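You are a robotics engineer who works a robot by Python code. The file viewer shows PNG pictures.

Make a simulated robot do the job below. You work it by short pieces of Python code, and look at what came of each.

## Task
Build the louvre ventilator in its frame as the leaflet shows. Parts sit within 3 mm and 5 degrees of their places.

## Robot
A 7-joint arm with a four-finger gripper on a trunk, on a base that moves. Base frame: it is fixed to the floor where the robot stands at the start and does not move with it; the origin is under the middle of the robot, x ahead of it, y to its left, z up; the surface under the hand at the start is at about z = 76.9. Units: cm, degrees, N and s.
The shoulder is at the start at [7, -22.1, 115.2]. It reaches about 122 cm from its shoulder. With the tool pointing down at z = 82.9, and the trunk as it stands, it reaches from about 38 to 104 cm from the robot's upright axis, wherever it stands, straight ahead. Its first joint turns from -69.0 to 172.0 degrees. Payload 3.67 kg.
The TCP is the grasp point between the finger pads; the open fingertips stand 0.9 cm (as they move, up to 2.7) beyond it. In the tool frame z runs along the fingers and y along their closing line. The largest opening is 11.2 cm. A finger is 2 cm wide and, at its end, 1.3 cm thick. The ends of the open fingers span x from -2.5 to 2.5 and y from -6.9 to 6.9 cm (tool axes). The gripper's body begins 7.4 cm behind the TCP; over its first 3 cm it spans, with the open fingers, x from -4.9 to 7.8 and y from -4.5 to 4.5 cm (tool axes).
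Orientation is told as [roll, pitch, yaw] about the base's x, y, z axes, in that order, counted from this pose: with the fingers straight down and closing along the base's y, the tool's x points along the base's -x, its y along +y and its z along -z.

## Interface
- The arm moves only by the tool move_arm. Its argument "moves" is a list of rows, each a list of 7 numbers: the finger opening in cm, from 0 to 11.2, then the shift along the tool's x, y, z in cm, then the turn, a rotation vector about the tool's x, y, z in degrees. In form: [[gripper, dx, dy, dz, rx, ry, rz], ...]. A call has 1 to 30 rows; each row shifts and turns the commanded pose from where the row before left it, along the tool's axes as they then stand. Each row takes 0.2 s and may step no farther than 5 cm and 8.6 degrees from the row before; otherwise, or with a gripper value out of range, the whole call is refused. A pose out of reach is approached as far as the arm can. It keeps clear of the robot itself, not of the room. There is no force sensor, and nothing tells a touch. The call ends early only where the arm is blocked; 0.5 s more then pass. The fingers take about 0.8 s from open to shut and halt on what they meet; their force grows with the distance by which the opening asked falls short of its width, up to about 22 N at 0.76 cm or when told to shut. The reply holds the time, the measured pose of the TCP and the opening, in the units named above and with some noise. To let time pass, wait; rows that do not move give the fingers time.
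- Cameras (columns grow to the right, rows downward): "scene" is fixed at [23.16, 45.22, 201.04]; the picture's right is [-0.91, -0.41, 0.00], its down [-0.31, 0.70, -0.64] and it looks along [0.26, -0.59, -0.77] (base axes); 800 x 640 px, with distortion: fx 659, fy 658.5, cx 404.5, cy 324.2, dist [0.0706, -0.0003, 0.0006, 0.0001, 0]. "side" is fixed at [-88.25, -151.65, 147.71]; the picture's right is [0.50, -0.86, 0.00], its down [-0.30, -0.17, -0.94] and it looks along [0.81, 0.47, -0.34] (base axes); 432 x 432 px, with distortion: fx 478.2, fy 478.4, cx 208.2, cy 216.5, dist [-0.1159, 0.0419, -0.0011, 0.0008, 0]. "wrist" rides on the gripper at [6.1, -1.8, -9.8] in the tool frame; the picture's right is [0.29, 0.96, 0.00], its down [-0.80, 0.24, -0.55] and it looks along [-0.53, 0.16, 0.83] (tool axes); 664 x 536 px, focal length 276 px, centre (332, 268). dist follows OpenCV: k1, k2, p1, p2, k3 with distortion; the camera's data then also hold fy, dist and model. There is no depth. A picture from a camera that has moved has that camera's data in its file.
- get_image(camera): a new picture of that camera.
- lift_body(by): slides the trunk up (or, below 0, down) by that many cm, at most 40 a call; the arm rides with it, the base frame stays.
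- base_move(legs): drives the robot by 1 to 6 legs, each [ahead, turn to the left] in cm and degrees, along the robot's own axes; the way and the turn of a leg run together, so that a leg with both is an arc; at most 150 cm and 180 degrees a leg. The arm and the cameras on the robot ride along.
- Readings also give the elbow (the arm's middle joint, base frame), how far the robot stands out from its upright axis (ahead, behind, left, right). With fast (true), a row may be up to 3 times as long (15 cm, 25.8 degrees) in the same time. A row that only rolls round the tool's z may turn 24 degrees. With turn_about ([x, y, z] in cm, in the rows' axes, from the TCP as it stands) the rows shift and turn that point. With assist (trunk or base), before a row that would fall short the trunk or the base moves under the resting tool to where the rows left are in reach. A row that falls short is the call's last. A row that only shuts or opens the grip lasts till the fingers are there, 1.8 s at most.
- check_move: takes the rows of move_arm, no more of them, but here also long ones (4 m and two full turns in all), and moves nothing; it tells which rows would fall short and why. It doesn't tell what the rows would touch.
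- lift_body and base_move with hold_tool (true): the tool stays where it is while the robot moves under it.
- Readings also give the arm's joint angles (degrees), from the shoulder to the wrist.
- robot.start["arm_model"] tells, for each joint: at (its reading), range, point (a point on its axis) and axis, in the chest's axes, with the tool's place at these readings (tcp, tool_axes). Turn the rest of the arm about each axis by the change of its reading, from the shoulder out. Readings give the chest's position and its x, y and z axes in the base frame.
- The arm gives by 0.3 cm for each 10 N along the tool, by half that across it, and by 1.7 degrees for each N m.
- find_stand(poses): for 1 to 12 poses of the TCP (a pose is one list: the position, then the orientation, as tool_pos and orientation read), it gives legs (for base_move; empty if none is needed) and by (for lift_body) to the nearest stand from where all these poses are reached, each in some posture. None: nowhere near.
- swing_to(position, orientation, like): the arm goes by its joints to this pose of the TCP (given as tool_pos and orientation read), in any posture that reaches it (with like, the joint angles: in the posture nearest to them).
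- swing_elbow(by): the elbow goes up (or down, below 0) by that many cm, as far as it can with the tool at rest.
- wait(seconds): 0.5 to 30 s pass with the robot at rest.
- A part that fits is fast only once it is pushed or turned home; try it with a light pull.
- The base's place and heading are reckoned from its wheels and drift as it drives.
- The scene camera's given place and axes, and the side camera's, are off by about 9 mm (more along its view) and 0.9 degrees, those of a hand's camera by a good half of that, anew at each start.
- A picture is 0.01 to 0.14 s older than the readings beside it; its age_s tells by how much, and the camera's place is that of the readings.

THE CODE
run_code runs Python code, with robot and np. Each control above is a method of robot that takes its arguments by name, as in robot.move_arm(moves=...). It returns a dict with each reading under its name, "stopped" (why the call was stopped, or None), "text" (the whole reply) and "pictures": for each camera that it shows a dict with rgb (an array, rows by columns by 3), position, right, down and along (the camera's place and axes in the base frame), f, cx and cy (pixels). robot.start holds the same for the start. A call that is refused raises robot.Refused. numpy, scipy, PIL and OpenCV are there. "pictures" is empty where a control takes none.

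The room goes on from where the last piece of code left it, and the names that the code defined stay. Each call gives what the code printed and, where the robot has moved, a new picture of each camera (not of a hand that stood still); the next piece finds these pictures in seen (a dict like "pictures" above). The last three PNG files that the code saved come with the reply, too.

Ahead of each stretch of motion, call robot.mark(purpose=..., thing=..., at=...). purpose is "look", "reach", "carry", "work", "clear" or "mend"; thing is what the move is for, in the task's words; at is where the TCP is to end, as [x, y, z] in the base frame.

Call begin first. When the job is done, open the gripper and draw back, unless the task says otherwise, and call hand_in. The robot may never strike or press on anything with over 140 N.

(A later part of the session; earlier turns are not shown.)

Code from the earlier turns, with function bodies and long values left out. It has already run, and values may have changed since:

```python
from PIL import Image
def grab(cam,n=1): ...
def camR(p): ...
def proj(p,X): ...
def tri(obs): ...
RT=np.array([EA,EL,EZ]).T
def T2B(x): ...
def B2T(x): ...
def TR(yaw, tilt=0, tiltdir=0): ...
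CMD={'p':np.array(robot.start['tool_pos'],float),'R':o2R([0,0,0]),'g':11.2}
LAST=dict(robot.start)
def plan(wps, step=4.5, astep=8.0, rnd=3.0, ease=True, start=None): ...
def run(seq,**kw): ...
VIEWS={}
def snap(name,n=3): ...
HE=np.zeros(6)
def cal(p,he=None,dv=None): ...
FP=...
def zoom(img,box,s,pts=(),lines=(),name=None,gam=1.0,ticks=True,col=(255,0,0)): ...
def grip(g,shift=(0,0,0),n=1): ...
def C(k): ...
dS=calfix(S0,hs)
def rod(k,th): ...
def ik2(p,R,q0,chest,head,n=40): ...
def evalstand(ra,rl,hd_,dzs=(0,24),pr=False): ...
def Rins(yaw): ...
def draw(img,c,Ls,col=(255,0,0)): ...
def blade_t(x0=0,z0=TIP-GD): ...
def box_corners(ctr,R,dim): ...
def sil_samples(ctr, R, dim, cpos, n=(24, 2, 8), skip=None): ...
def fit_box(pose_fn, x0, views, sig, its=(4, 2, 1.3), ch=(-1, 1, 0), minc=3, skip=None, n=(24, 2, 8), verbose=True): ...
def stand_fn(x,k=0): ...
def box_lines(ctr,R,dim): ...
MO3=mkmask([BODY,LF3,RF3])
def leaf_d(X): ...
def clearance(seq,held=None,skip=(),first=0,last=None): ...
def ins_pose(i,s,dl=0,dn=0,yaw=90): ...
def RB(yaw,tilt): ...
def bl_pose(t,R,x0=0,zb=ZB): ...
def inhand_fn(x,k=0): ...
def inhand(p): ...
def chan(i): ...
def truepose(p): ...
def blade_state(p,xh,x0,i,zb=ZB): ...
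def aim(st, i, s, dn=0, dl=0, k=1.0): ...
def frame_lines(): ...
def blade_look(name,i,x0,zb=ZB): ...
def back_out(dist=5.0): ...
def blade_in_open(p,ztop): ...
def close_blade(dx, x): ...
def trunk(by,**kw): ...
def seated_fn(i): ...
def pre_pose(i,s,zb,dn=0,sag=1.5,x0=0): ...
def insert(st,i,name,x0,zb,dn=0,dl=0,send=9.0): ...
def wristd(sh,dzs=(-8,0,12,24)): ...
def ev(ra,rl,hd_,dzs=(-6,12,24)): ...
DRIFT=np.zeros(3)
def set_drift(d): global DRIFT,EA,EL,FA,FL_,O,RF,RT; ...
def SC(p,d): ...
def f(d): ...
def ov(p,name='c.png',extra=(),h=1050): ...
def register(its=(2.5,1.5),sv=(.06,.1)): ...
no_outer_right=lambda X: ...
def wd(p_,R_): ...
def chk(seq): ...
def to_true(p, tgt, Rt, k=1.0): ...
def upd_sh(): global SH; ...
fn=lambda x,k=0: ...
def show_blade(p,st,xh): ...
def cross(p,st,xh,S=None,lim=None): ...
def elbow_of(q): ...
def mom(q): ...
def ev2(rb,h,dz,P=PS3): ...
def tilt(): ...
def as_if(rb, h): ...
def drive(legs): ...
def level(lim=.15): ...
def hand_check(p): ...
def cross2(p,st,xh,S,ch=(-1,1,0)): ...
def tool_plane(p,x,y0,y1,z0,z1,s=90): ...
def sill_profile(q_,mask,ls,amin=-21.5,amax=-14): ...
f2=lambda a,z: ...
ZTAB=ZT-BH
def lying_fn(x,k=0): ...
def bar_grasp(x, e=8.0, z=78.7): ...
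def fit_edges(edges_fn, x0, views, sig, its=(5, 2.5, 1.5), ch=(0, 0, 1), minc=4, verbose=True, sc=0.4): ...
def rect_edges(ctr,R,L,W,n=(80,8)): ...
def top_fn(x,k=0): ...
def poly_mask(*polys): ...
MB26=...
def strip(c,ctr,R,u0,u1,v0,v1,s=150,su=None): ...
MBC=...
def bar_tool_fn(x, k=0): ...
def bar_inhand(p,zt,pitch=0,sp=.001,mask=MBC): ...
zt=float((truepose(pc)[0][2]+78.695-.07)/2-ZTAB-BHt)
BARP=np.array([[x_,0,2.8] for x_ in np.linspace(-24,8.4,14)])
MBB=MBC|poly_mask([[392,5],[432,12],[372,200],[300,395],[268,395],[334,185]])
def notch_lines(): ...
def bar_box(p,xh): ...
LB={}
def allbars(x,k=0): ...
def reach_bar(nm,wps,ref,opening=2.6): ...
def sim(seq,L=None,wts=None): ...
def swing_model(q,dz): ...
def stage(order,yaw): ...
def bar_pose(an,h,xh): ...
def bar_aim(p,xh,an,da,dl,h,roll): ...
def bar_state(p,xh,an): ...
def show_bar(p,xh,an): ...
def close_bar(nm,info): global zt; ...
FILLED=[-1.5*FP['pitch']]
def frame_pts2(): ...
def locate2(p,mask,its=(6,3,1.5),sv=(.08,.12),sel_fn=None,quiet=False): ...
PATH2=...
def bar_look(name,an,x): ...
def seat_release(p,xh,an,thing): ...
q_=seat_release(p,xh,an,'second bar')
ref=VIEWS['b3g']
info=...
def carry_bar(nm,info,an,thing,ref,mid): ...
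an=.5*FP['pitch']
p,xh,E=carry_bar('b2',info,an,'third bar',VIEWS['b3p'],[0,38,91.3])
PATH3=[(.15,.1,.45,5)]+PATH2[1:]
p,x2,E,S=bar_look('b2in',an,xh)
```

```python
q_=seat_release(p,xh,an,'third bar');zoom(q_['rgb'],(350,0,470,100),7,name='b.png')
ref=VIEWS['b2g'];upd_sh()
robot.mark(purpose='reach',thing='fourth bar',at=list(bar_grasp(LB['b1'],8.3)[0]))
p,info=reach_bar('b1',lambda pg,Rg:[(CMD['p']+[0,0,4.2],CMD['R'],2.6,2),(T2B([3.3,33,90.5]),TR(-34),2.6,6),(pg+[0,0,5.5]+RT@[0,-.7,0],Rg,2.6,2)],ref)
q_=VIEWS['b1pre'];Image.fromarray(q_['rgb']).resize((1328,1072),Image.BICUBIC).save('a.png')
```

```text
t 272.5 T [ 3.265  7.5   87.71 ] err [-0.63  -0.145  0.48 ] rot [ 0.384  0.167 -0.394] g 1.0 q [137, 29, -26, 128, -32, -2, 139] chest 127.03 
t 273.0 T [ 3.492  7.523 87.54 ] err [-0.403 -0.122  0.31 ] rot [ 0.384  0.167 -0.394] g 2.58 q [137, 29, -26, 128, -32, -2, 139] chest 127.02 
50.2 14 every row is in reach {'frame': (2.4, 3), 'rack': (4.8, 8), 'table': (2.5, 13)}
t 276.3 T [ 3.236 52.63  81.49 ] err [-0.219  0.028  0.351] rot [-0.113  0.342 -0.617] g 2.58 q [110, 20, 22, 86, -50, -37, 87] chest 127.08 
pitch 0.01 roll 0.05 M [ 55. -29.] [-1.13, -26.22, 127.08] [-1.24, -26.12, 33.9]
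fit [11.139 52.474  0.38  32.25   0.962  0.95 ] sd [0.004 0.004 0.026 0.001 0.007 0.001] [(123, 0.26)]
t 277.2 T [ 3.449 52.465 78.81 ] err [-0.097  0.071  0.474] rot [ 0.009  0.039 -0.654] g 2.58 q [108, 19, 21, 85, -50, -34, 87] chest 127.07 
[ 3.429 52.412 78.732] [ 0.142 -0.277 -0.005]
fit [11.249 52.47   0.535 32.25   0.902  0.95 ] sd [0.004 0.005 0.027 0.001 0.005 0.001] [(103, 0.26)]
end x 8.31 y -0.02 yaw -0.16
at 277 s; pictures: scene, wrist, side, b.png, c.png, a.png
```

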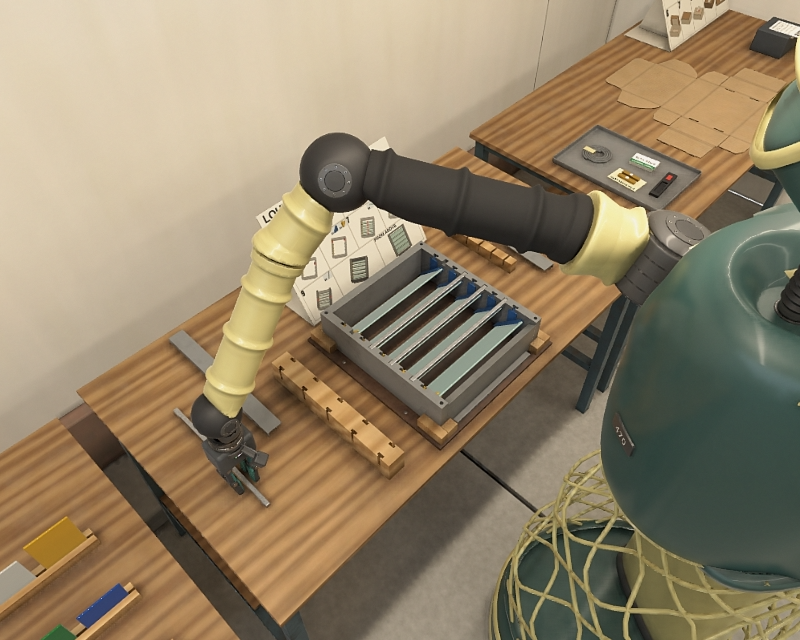

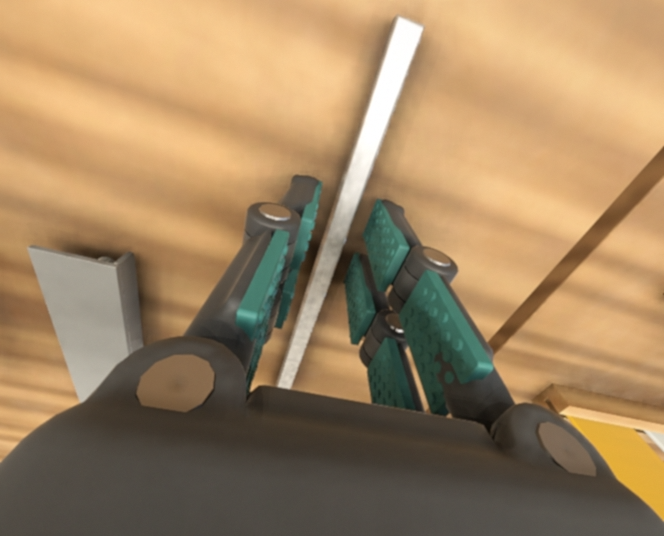

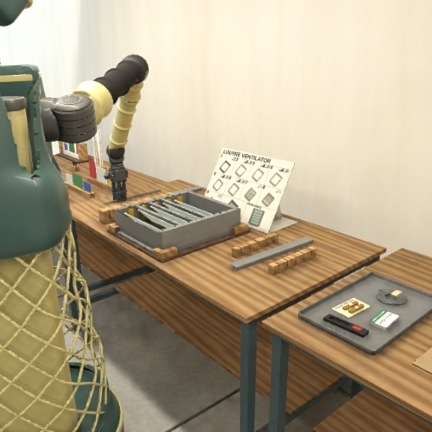

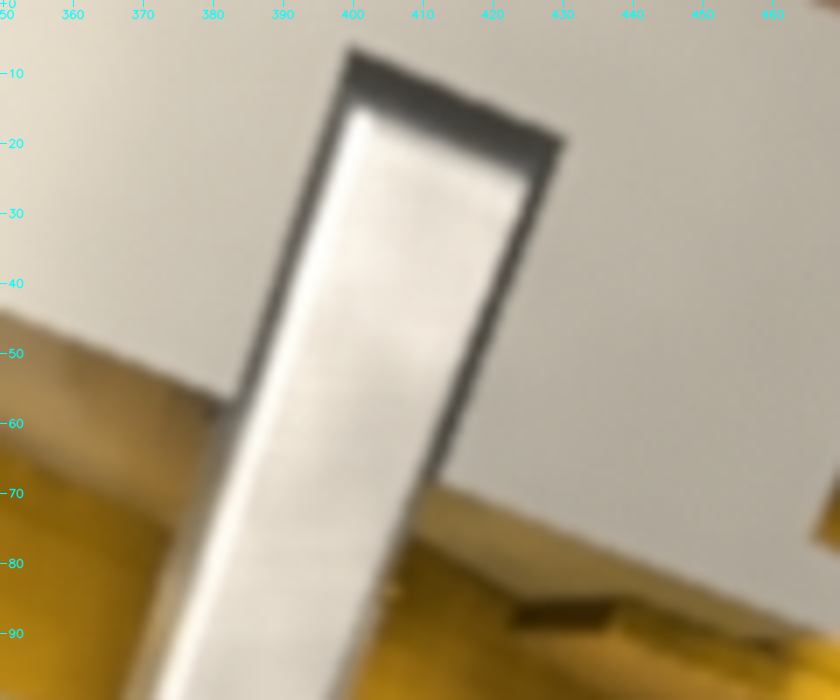

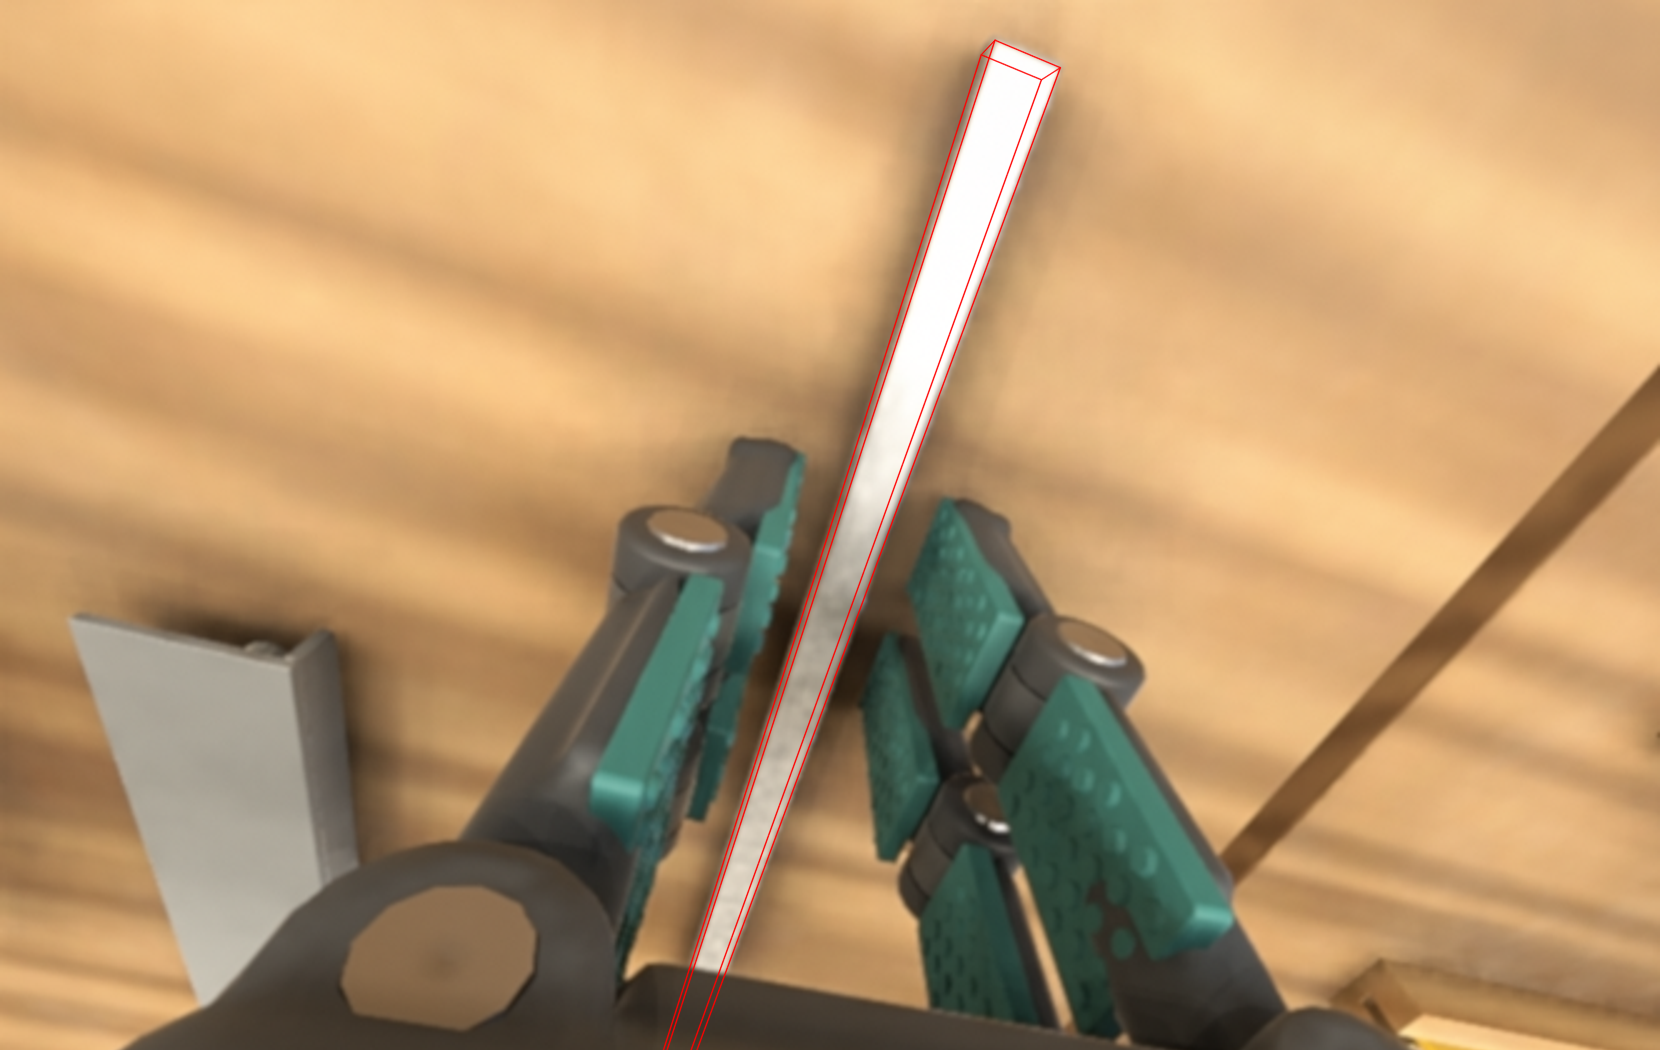

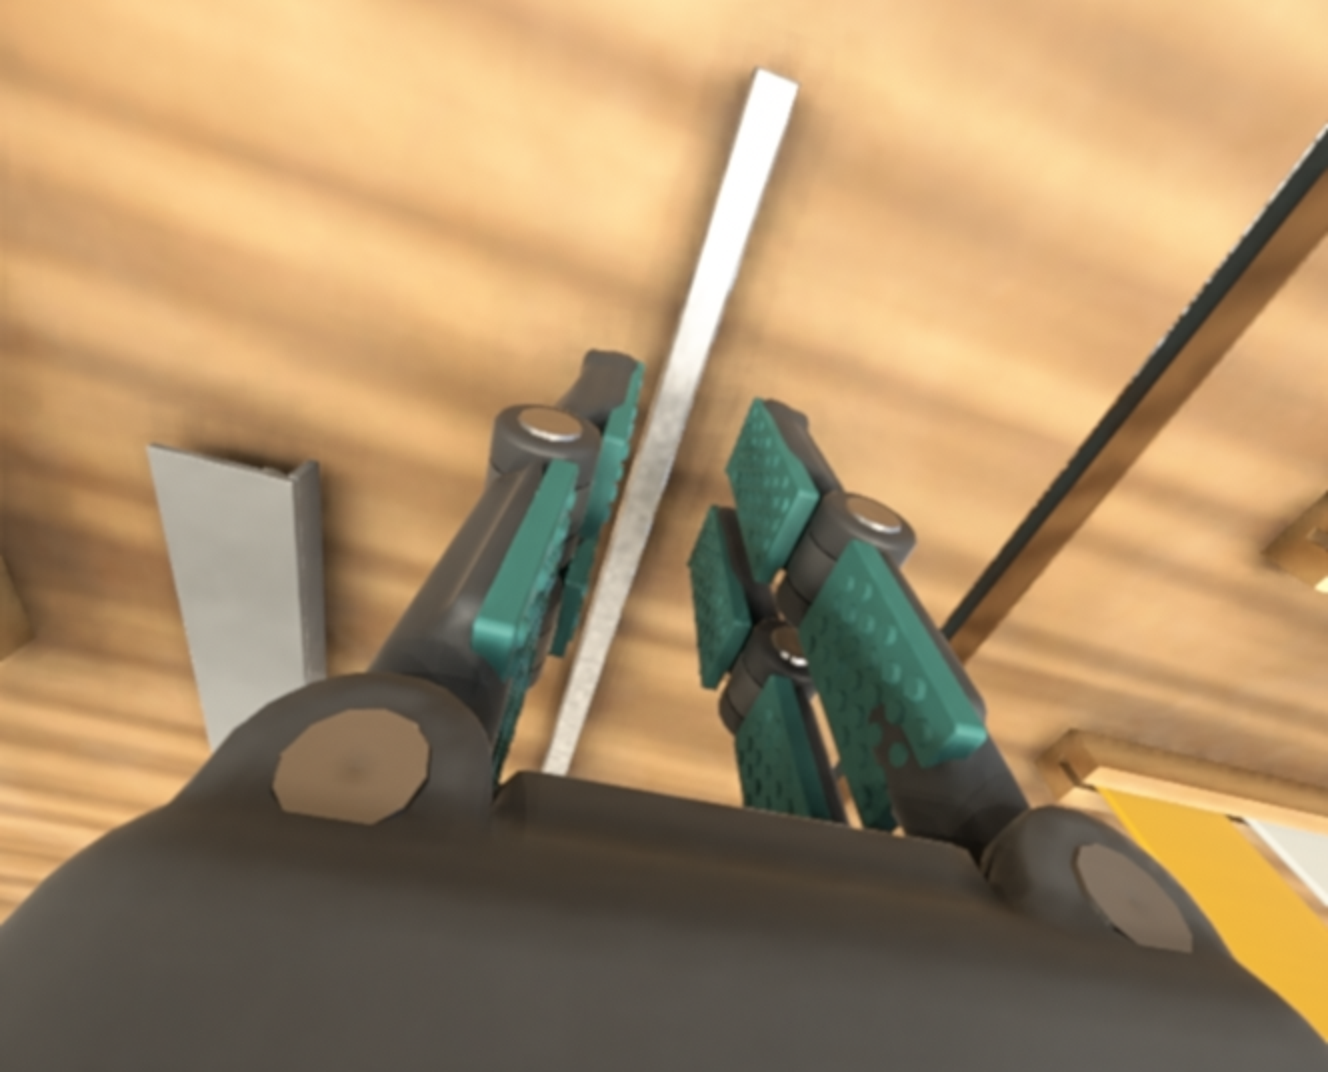

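```python
an=1.5*FP['pitch']
p,xh,E=carry_bar('b1',info,an,'fourth bar',VIEWS['b2p'],[4.5,40,91.3])
```

```text
t 277.9 T [ 3.328 52.333 78.7  ] err [-0.206 -0.011  0.436] rot [ 0.109  0.04  -0.765] g 1.0 q [108, 19, 20, 85, -50, -34, 87] chest 127.07 
zt 1.8783173796253068
fit [ 8.316 -0.007 -0.185  1.828 -0.     0.895] sd [0.003 0.003 0.028 0.001 0.001 0.005] [(85, 0.19)]
56.0 15 every row is in reach {'frame': (2.0, 12)} [140.  33. -26. 121. -31. -11. 134.] [ 35. -47.]
t 281.5 T [ 9.472  7.563 89.47 ] err [-0.639 -0.13   0.383] rot [ 0.215  0.517 -0.371] g 1.0 q [141, 34, -26, 122, -33, -12, 136] chest 127.03 
pitch 0.01 roll 0.03 M [ 34. -47.] [-1.15, -26.19, 127.03] [-1.24, -26.12, 33.9]
locate n 144 med 0.15 dv-prior [-0.048  0.006  0.058  0.082 -0.037  0.001] sd [0.006 0.004 0.008 0.041 0.045 0.026]
fit [ 8.297 -0.063  0.055  1.828 -0.     0.811] sd [0.004 0.003 0.023 0.001 0.001 0.006] [(86, 0.18)]
[ 8.396 -0.007 -0.185  1.828 -0.     0.895]
  near end da -0.18 l 16.25 under 0.83 | far end da -0.13 l -16.15 under 0.73 | roll -0.29
at 281 s; pictures: scene, wrist, side, a.png
```

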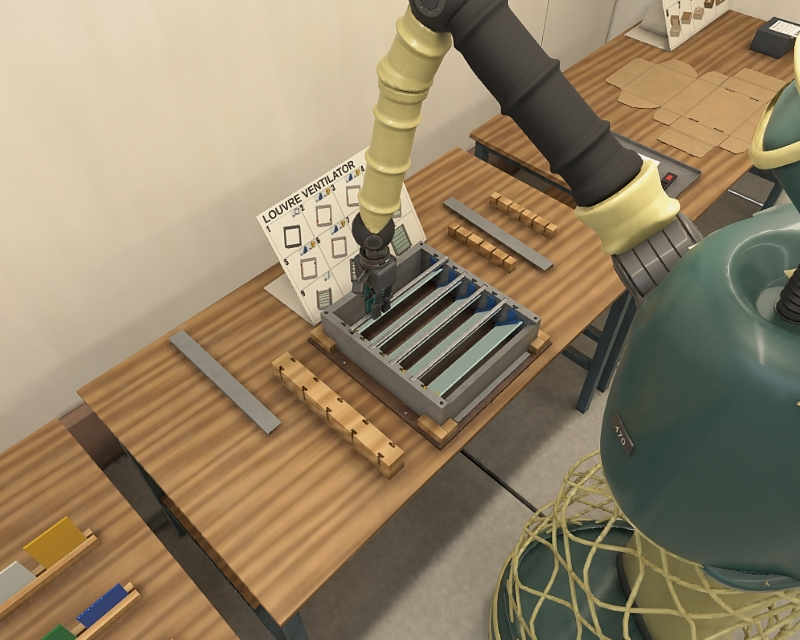

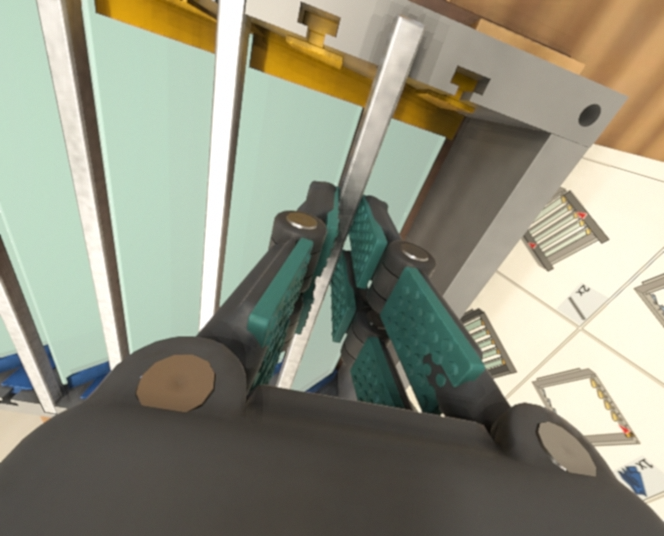

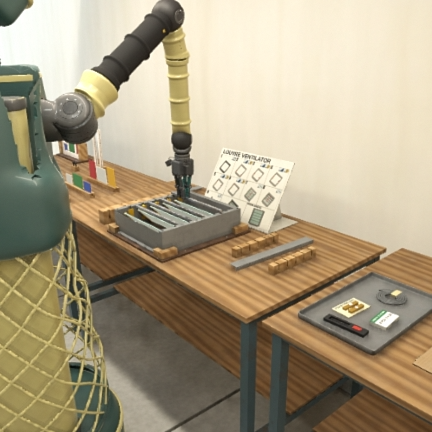

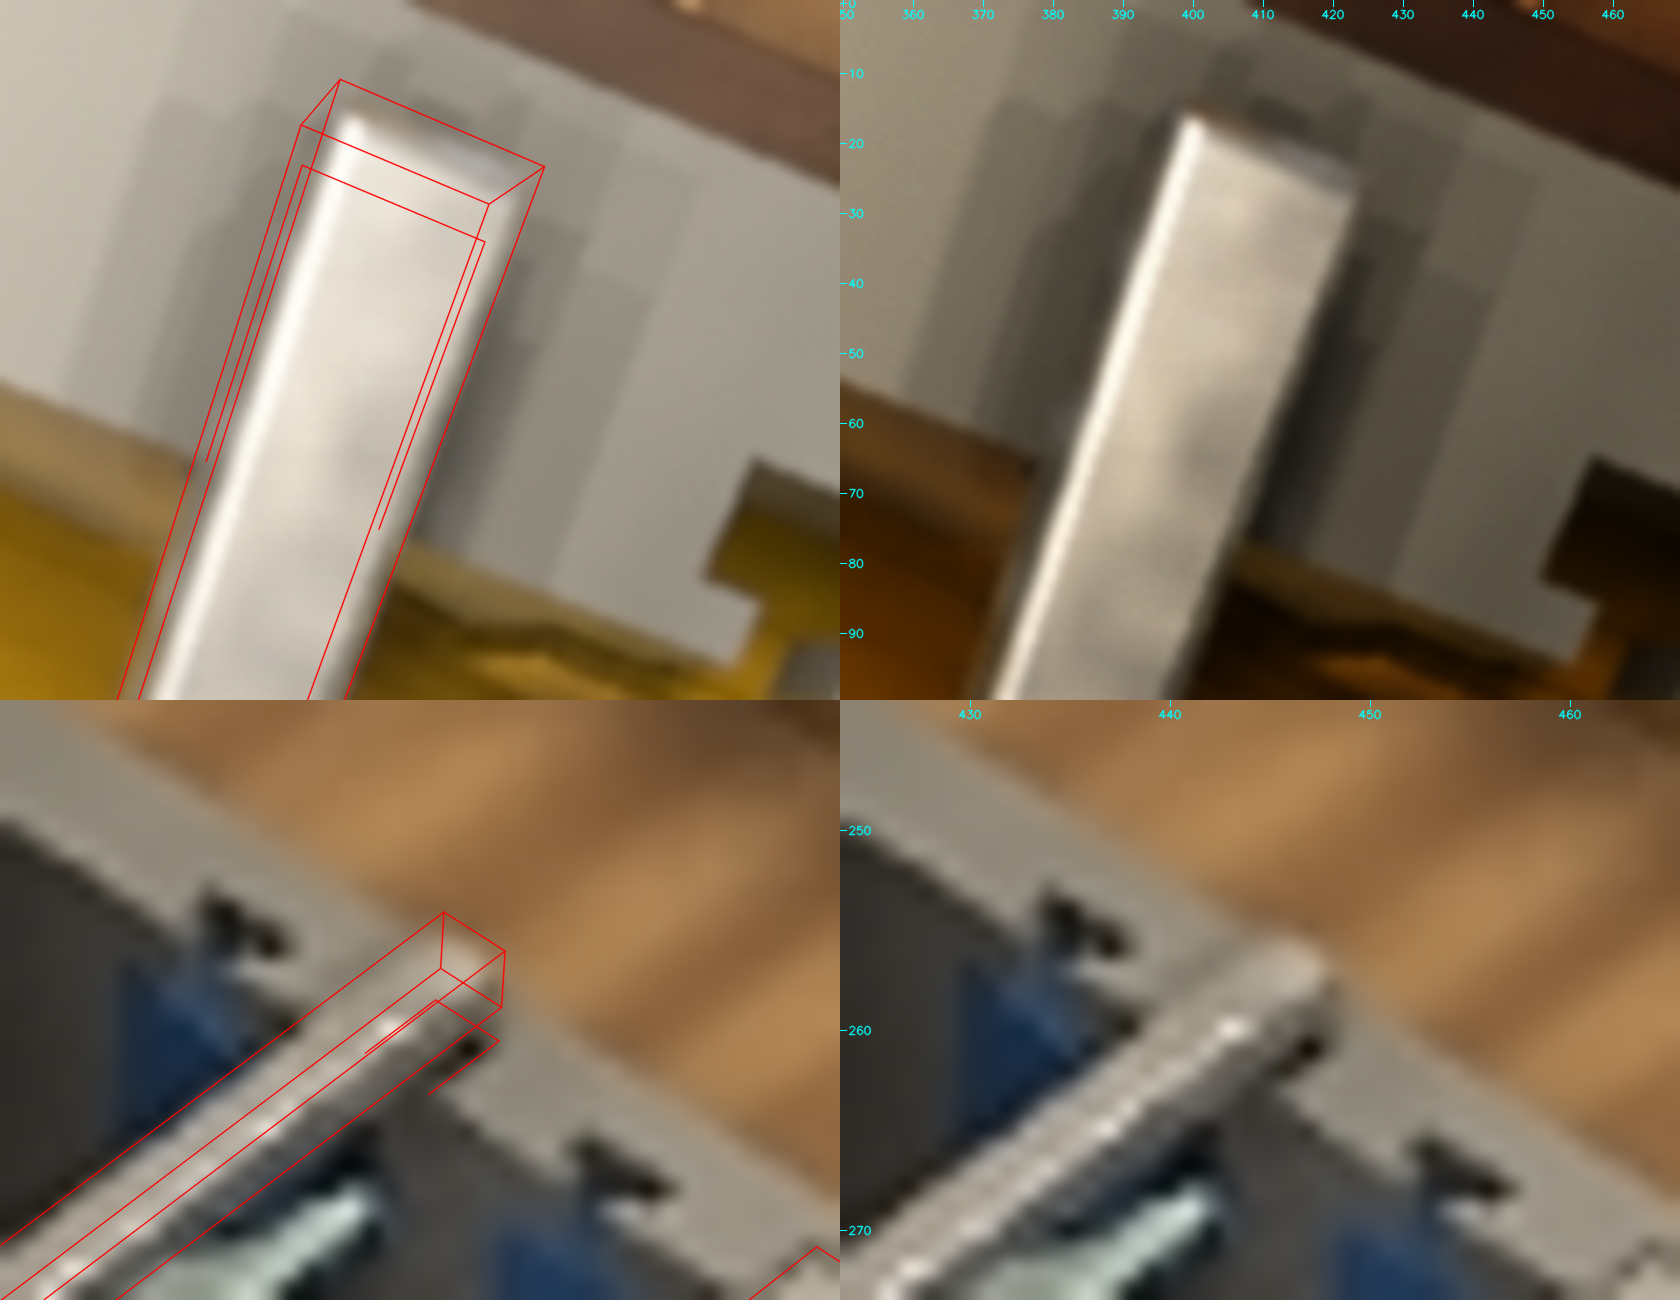

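```python
run([bar_aim(p,xh,an,*w) for w in [(.1,.1,.45,5)]+PATH2[1:]])
p,x2,E,S=bar_look('b1in',an,xh)
ims=[]
for nm,box in (('b1g',(15,225,165,345)),('b1pre',(60,205,180,300)),('bar1g',(490,265,630,380)),('B5g',(20,100,130,215))):
    q_=VIEWS[nm];s_=min(780/(box[2]-box[0]),620/(box[3]-box[1]));im=zoom(q_['rgb'],box,s_,gam=.75);o=np.zeros((620,780,3),np.uint8);o[:im.shape[0],:im.shape[1]]=im;ims.append(o)
Image.fromarray(np.vstack([np.hstack(ims[:2]),np.hstack(ims[2:])])).save('b.png')
```

```text
t 283.2 T [ 9.583  7.412 87.94 ] err [-0.679 -0.262  0.354] rot [-0.003  0.602 -0.382] g 1.0 q [139, 34, -26, 121, -33, -10, 136] chest 127.03 
fit [ 8.375 -0.058  0.128  1.828 -0.     0.815] sd [0.004 0.003 0.021 0.001 0.001 0.005] [(90, 0.15)]
locate n 119 med 0.15 dv-prior [-0.069  0.011  0.021  0.121 -0.532 -0.031] sd [0.005 0.003 0.007 0.043 0.039 0.028]
  near end da -0.01 l 16.18 under -0.71 | far end da -0.03 l -16.22 under -0.61 | roll 0.42
at 283 s; pictures: scene, wrist, side, a.png, b.png
```

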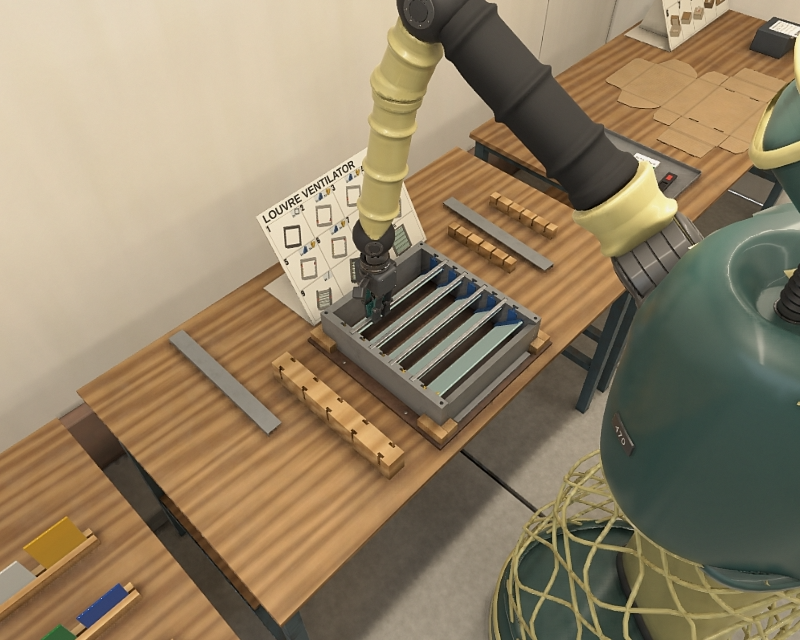

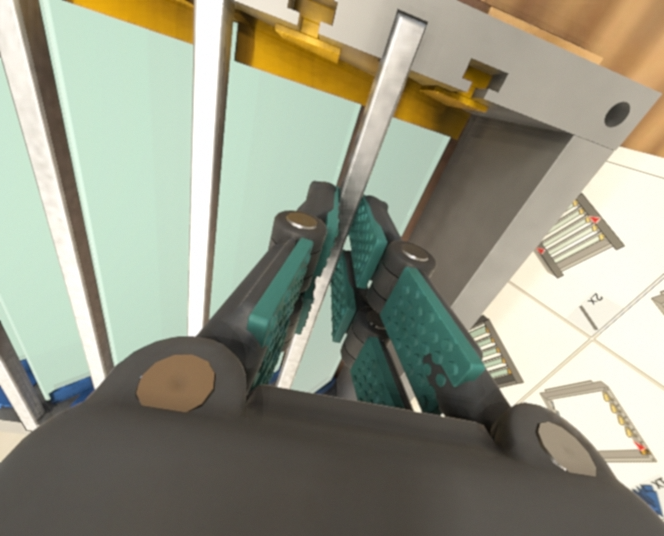

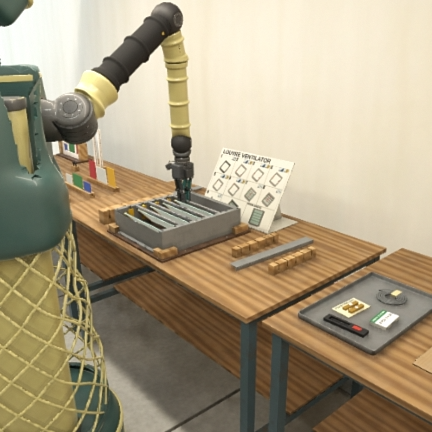

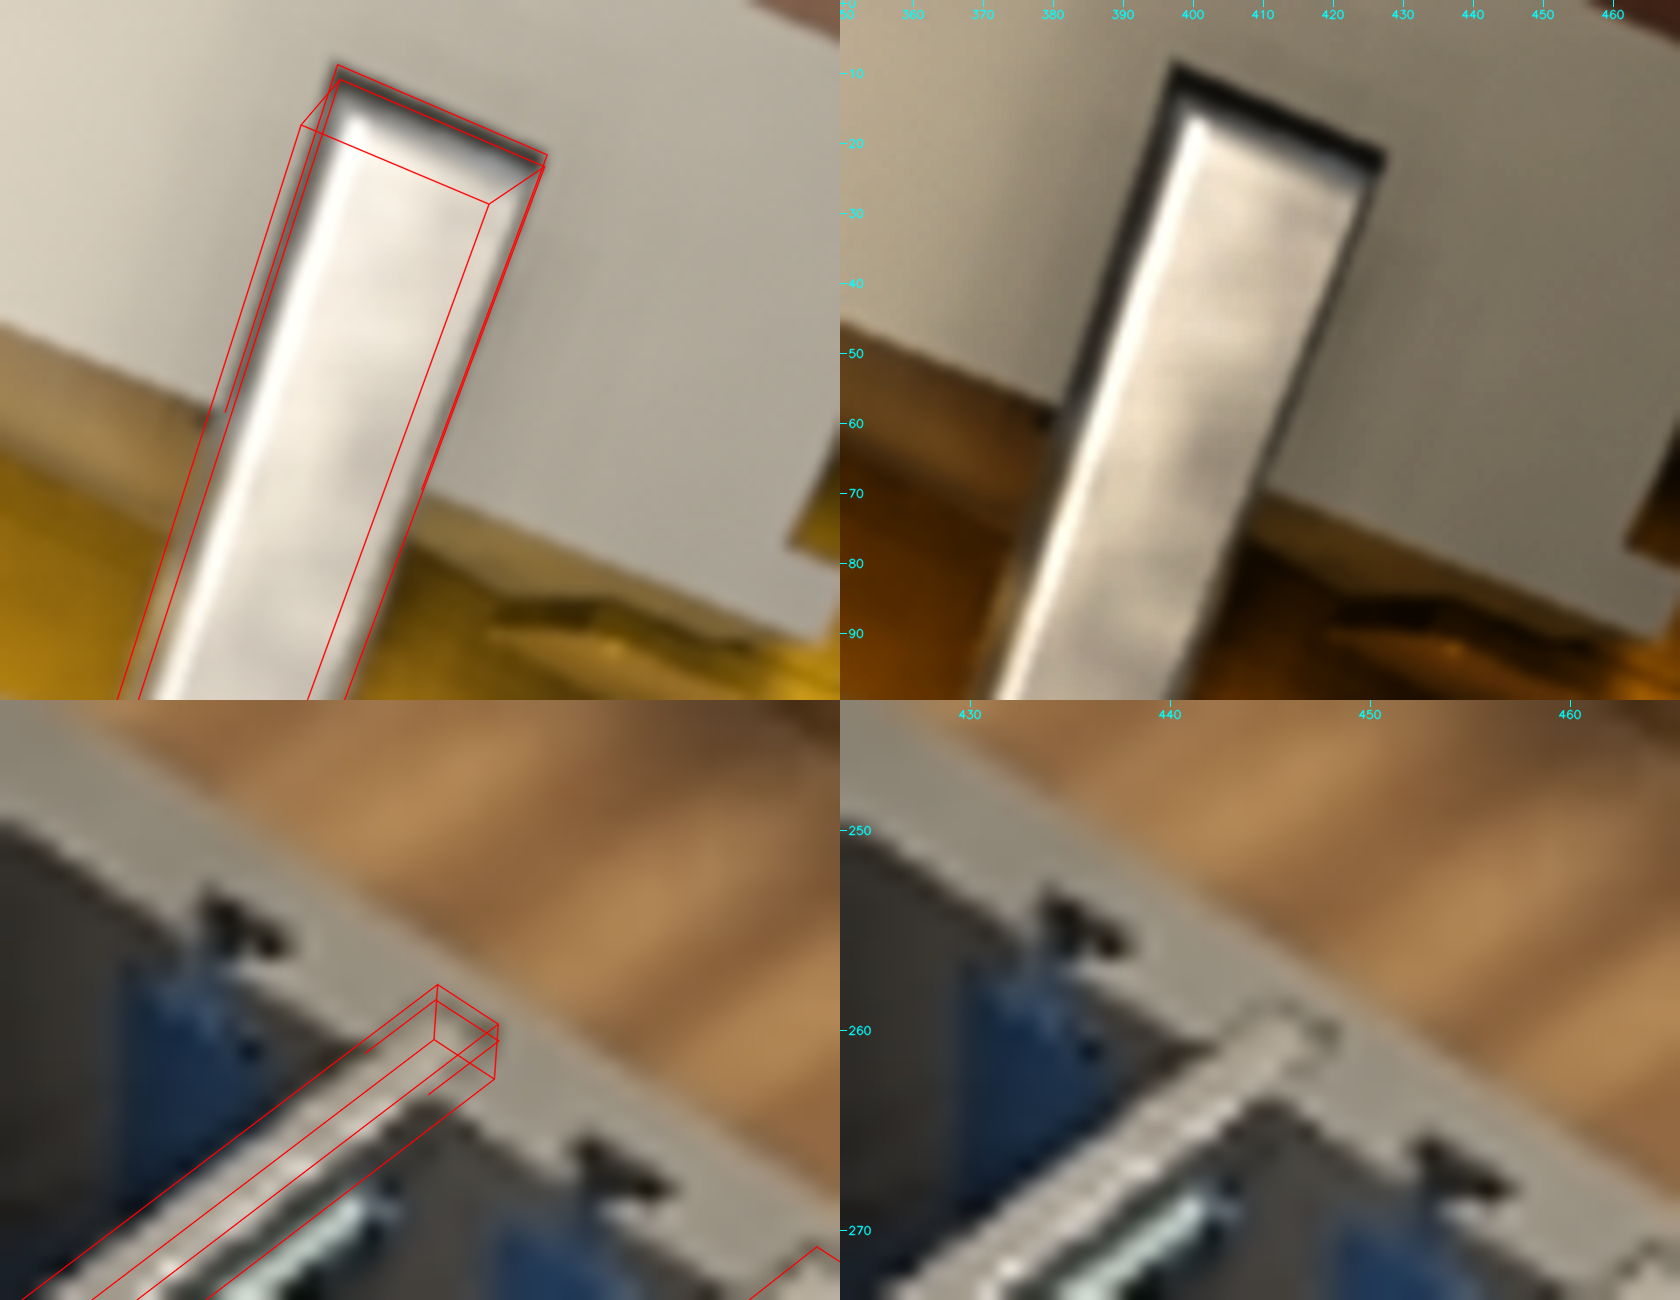

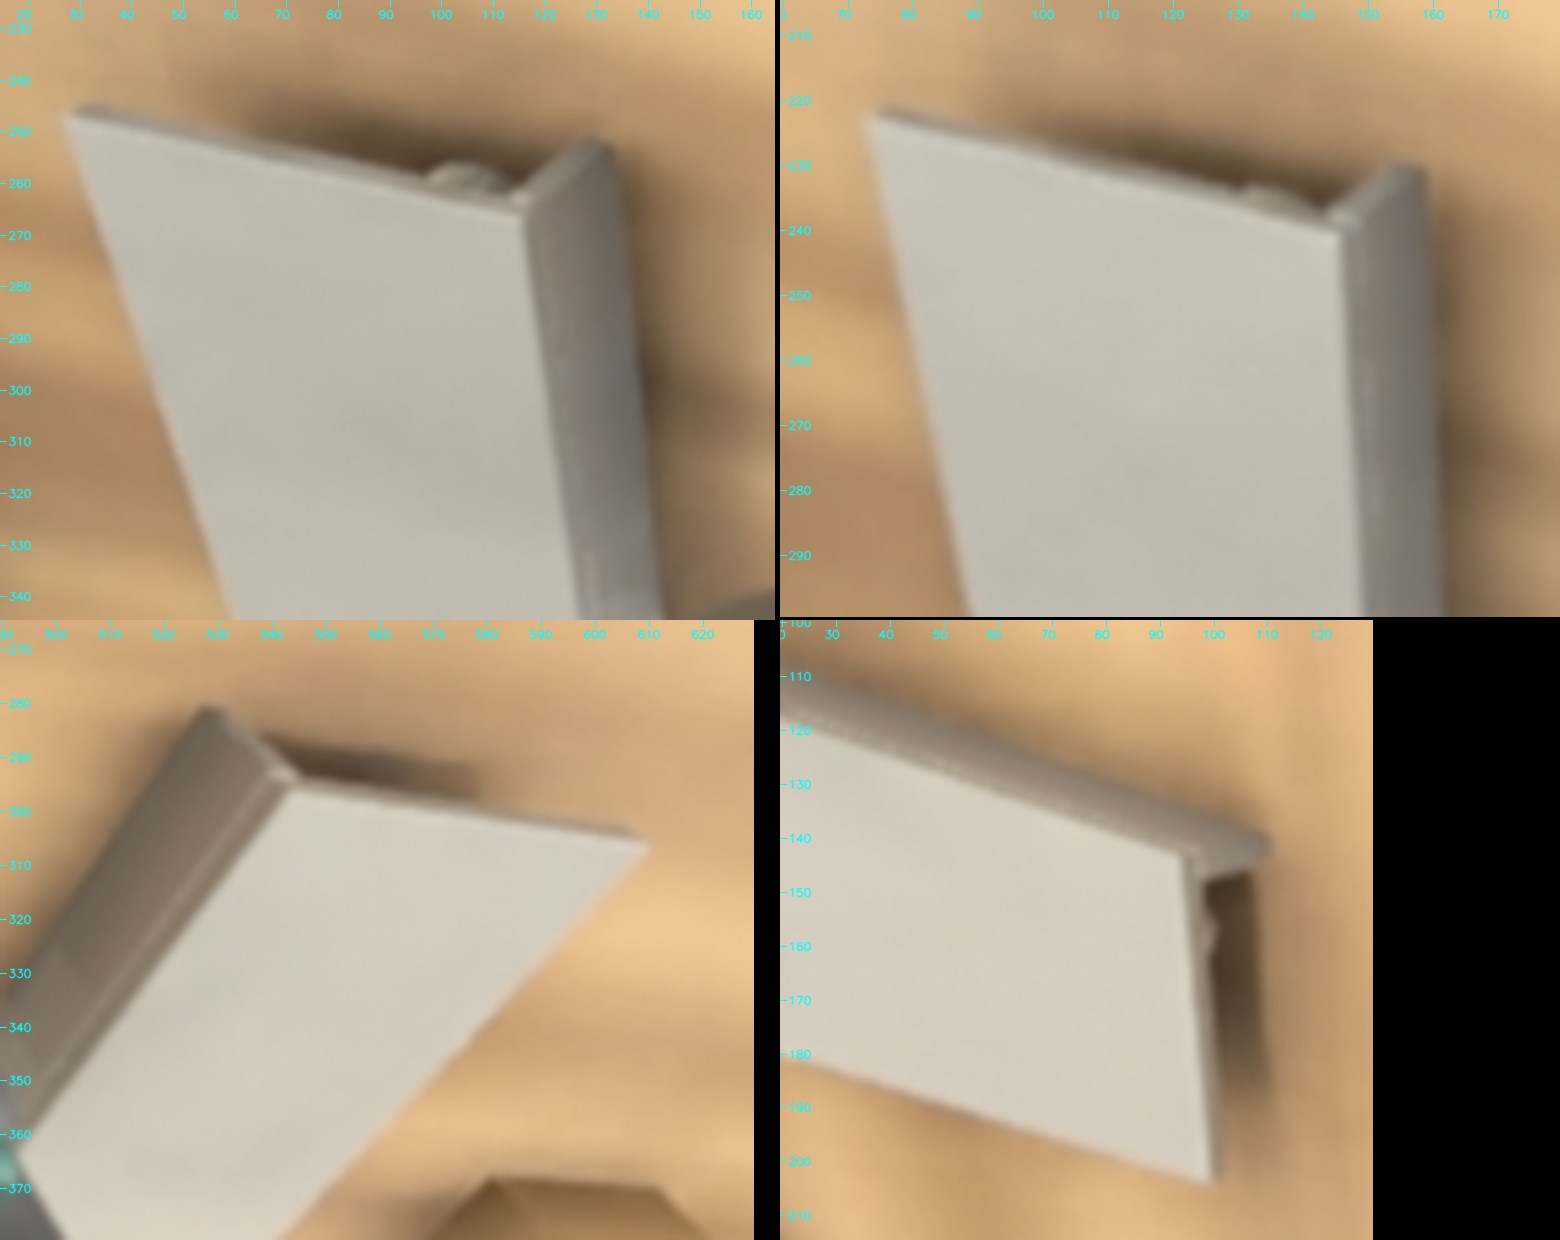

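```python
D1_,D2_,D3_=[-.368,-.968,-.343],[-.431,-.869,-.159],DRIFT.copy()
def camT(nm,dr):
    # stored wrist view, re-expressed in the present base frame
    q_=VIEWS[nm];keep=DRIFT.copy();set_drift(dr);c=cal(q_,HE,q_['dv']);pos=B2T(c['position']);M=camR(c)@RT;set_drift(keep);M=M@RT.T
    return dict(c,position=T2B(pos),right=M[0],down=M[1],along=M[2])
cb,cp_=camT('b1g',D3_),camT('b1pre',D3_)
for lab,u1,u2 in (('inner top',(28,247),(73,223)),('outer top',(116,267),(146,241)),('lip bottom',(133.5,253),(159,231))):
    X,e=tri([(cb,u1),(cp_,u2)]);print('L',lab,B2T(X)-[0,0,ZTAB],e)
c1,c2=camT('bar1g',D2_),camT('B5g',D1_)
for lab,u1,u2 in (('inner top',(610,306.5),(99.5,204)),('outer top',(544.5,296),(94,143.5)),('lip bottom',(527.5,281),(111,140))):
    X,e=tri([(c1,u1),(c2,u2)]);print('R',lab,B2T(X)-[0,0,ZTAB],e)
def cap_top_fn(x,k=0):
    return rect_edges(T2B([x[0],x[1],ZTAB+x[5]]),RT@rod([0,0,1],np.radians(x[2]))@rod([1,0,0],np.radians(x[6])),x[3],x[4],(80,12))
cS=SC(grab('scene',12),dS)
vsL=[(cb,MB26,1),(cp_,MB26,1),(camT('b2pre',D3_),MB26,1),(camT('b2g',D3_),MBC,1),(cS,None,1)]
xL,M=fit_edges(cap_top_fn,[26.1,41,0,37.7,3.8,1.5,0],vsL,np.array([1,1,2,1,.5,.5,5]),its=(14,8,4,2))
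vsR=[(c1,MB26,1),(camT('bar1pre',D2_),MB26,1),(c2,MO3,1),(camT('B5pre',D1_),MO3,1),(camT('B3look',D2_),MO3,1),(camT('B4look2',D2_),MO3,1),(camT('B3pre',D2_),MO3,1),(cS,None,.5)]
xR,M=fit_edges(cap_top_fn,[13,-41.5,-3,37.7,3.8,1.5,0],vsR,np.array([1,1,2,1,.5,.5,5]),its=(14,8,4,2))
def cap_lines(x):
    R=RT@rod([0,0,1],np.radians(x[2]))@rod([1,0,0],np.radians(x[6]));c_=T2B([x[0],x[1],ZTAB+x[5]]);return [c_+(np.array([[1,1,0],[1,-1,0],[-1,-1,0],[-1,1,0],[1,1,0]])*[x[3]/2,x[4]/2,0])@R.T]
zoom(cS['rgb'],(160,320,290,445),7,(),[proj(cS,l) for l in cap_lines(xL)],name='a.png');zoom(cS['rgb'],(435,190,560,280),8,(),[proj(cS,l) for l in cap_lines(xR)],name='b.png')
Image.fromarray(np.hstack([zoom(cb['rgb'],(15,225,165,345),5,(),[proj(cb,l) for l in cap_lines(xL)]),zoom(c1['rgb'],(480,265,630,385),5,(),[proj(c1,l) for l in cap_lines(xR)])])).save('c.png')
```

```text
L inner top [ 7.208 39.322  1.765] [array([-0.9, -0.6]), array([0.7, 0.5])]
L outer top [ 6.975 43.131  2.012] [array([-0.4, -0.2]), array([0.3, 0.2])]
L lip bottom [ 6.965 43.166  0.753] [array([-0.4, -0.3]), array([0.3, 0.2])]
R inner top [ -5.449 -38.089   1.227] [array([-0. , -0.5]), array([-0.5,  0. ])]
R outer top [ -5.729 -41.983   1.311] [array([ 0. , -0.3]), array([-0.3, -0. ])]
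R lip bottom [ -5.642 -41.92   -0.198] [array([ 0. , -0.9]), array([-1. , -0.1])]
fit [26.255 40.873  0.206 37.901  3.899  1.427  1.651] sd [0.027 0.011 0.034 0.039 0.022 0.022 0.47 ] [(42, 0.33), (58, 0.49), (8, 1.48), (3, 0.85), (184, 0.07)]
fit [ 13.116 -41.008  -2.962  37.553   3.889   1.286   0.009] sd [0.007 0.005 0.016 0.015 0.009 0.008 0.202] [(39, 0.12), (36, 1.08), (32, 0.06), (52, 0.46), (146, 0.12), (108, 0.52), (115, 0.5), (184, 0.15)]
at 283 s; pictures: a.png, b.png, c.png
```

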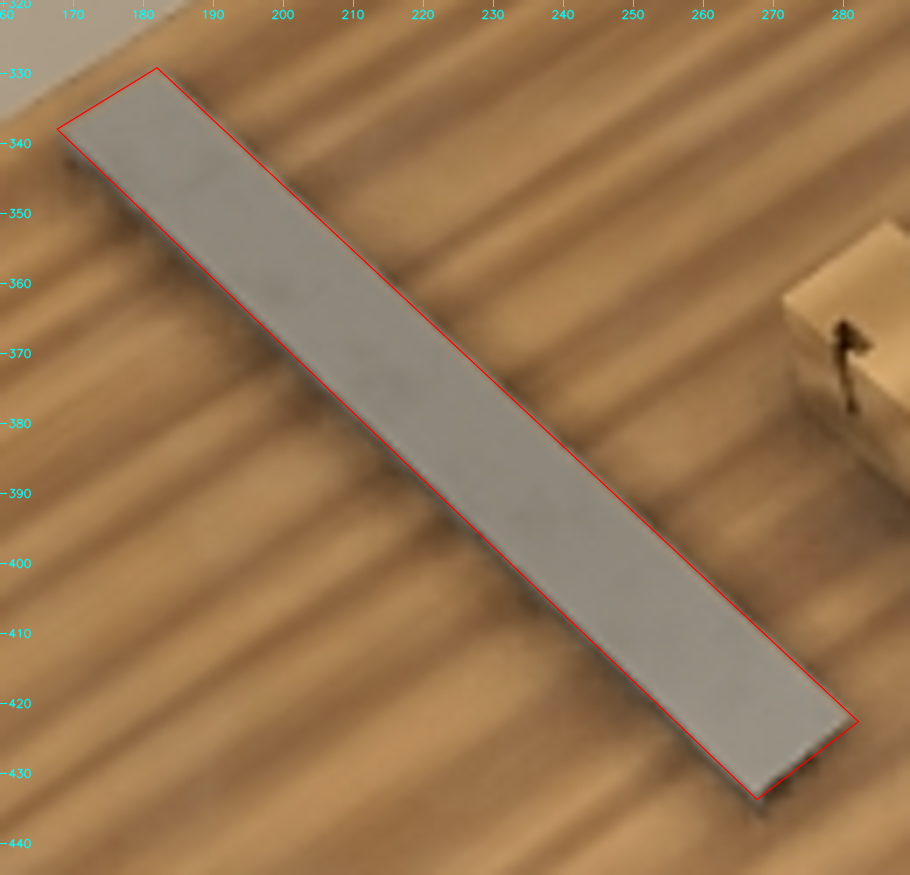

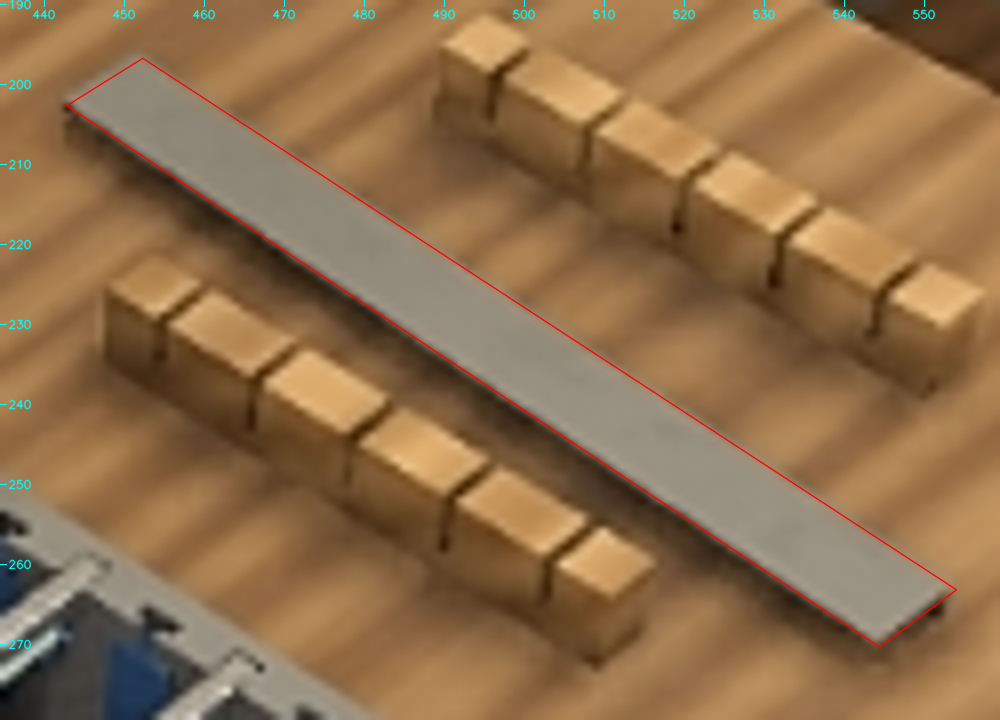

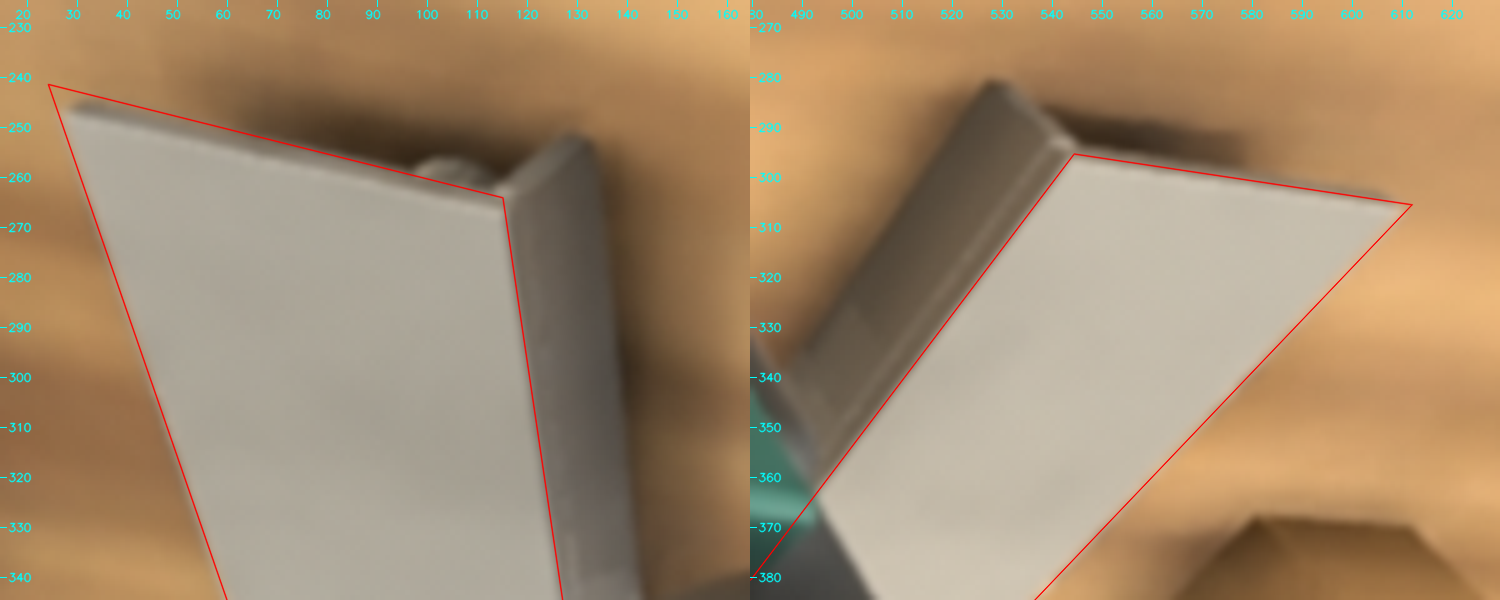

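```python
import inspect
print(type(p), p.keys() if isinstance(p,dict) else None)
q4=seat_release(p,xh,an,'fourth bar')
print(B2T(np.array(LAST['tool_pos'])))
Image.fromarray(q4['rgb']).resize((1328,1072),Image.BICUBIC).save('a.png')
```

```text
<class 'dict'> dict_keys(['position', 'right', 'down', 'along', 'f', 'cx', 'cy', 'age_s', 'rgb', 'r', 'tool_pos', 'ori', 'cmd', 'q', 'g', 'chest', '_tp', 'dv', 'used'])
t 283.6 T [ 9.673  7.457 87.91 ] err [-0.627 -0.251  0.787] rot [-0.182  0.278 -0.512] g 1.0 q [139, 34, -25, 120, -32, -10, 136] chest 127.05 
t 284.4 T [ 9.592  7.362 87.48 ] err [-0.708 -0.346  0.357] rot [ 0.22   0.081 -0.411] g 2.56 q [138, 34, -26, 120, -33, -10, 136] chest 127.02 
[ 9.592  7.362 87.48 ]
at 284 s; pictures: scene, wrist, side, a.png
```

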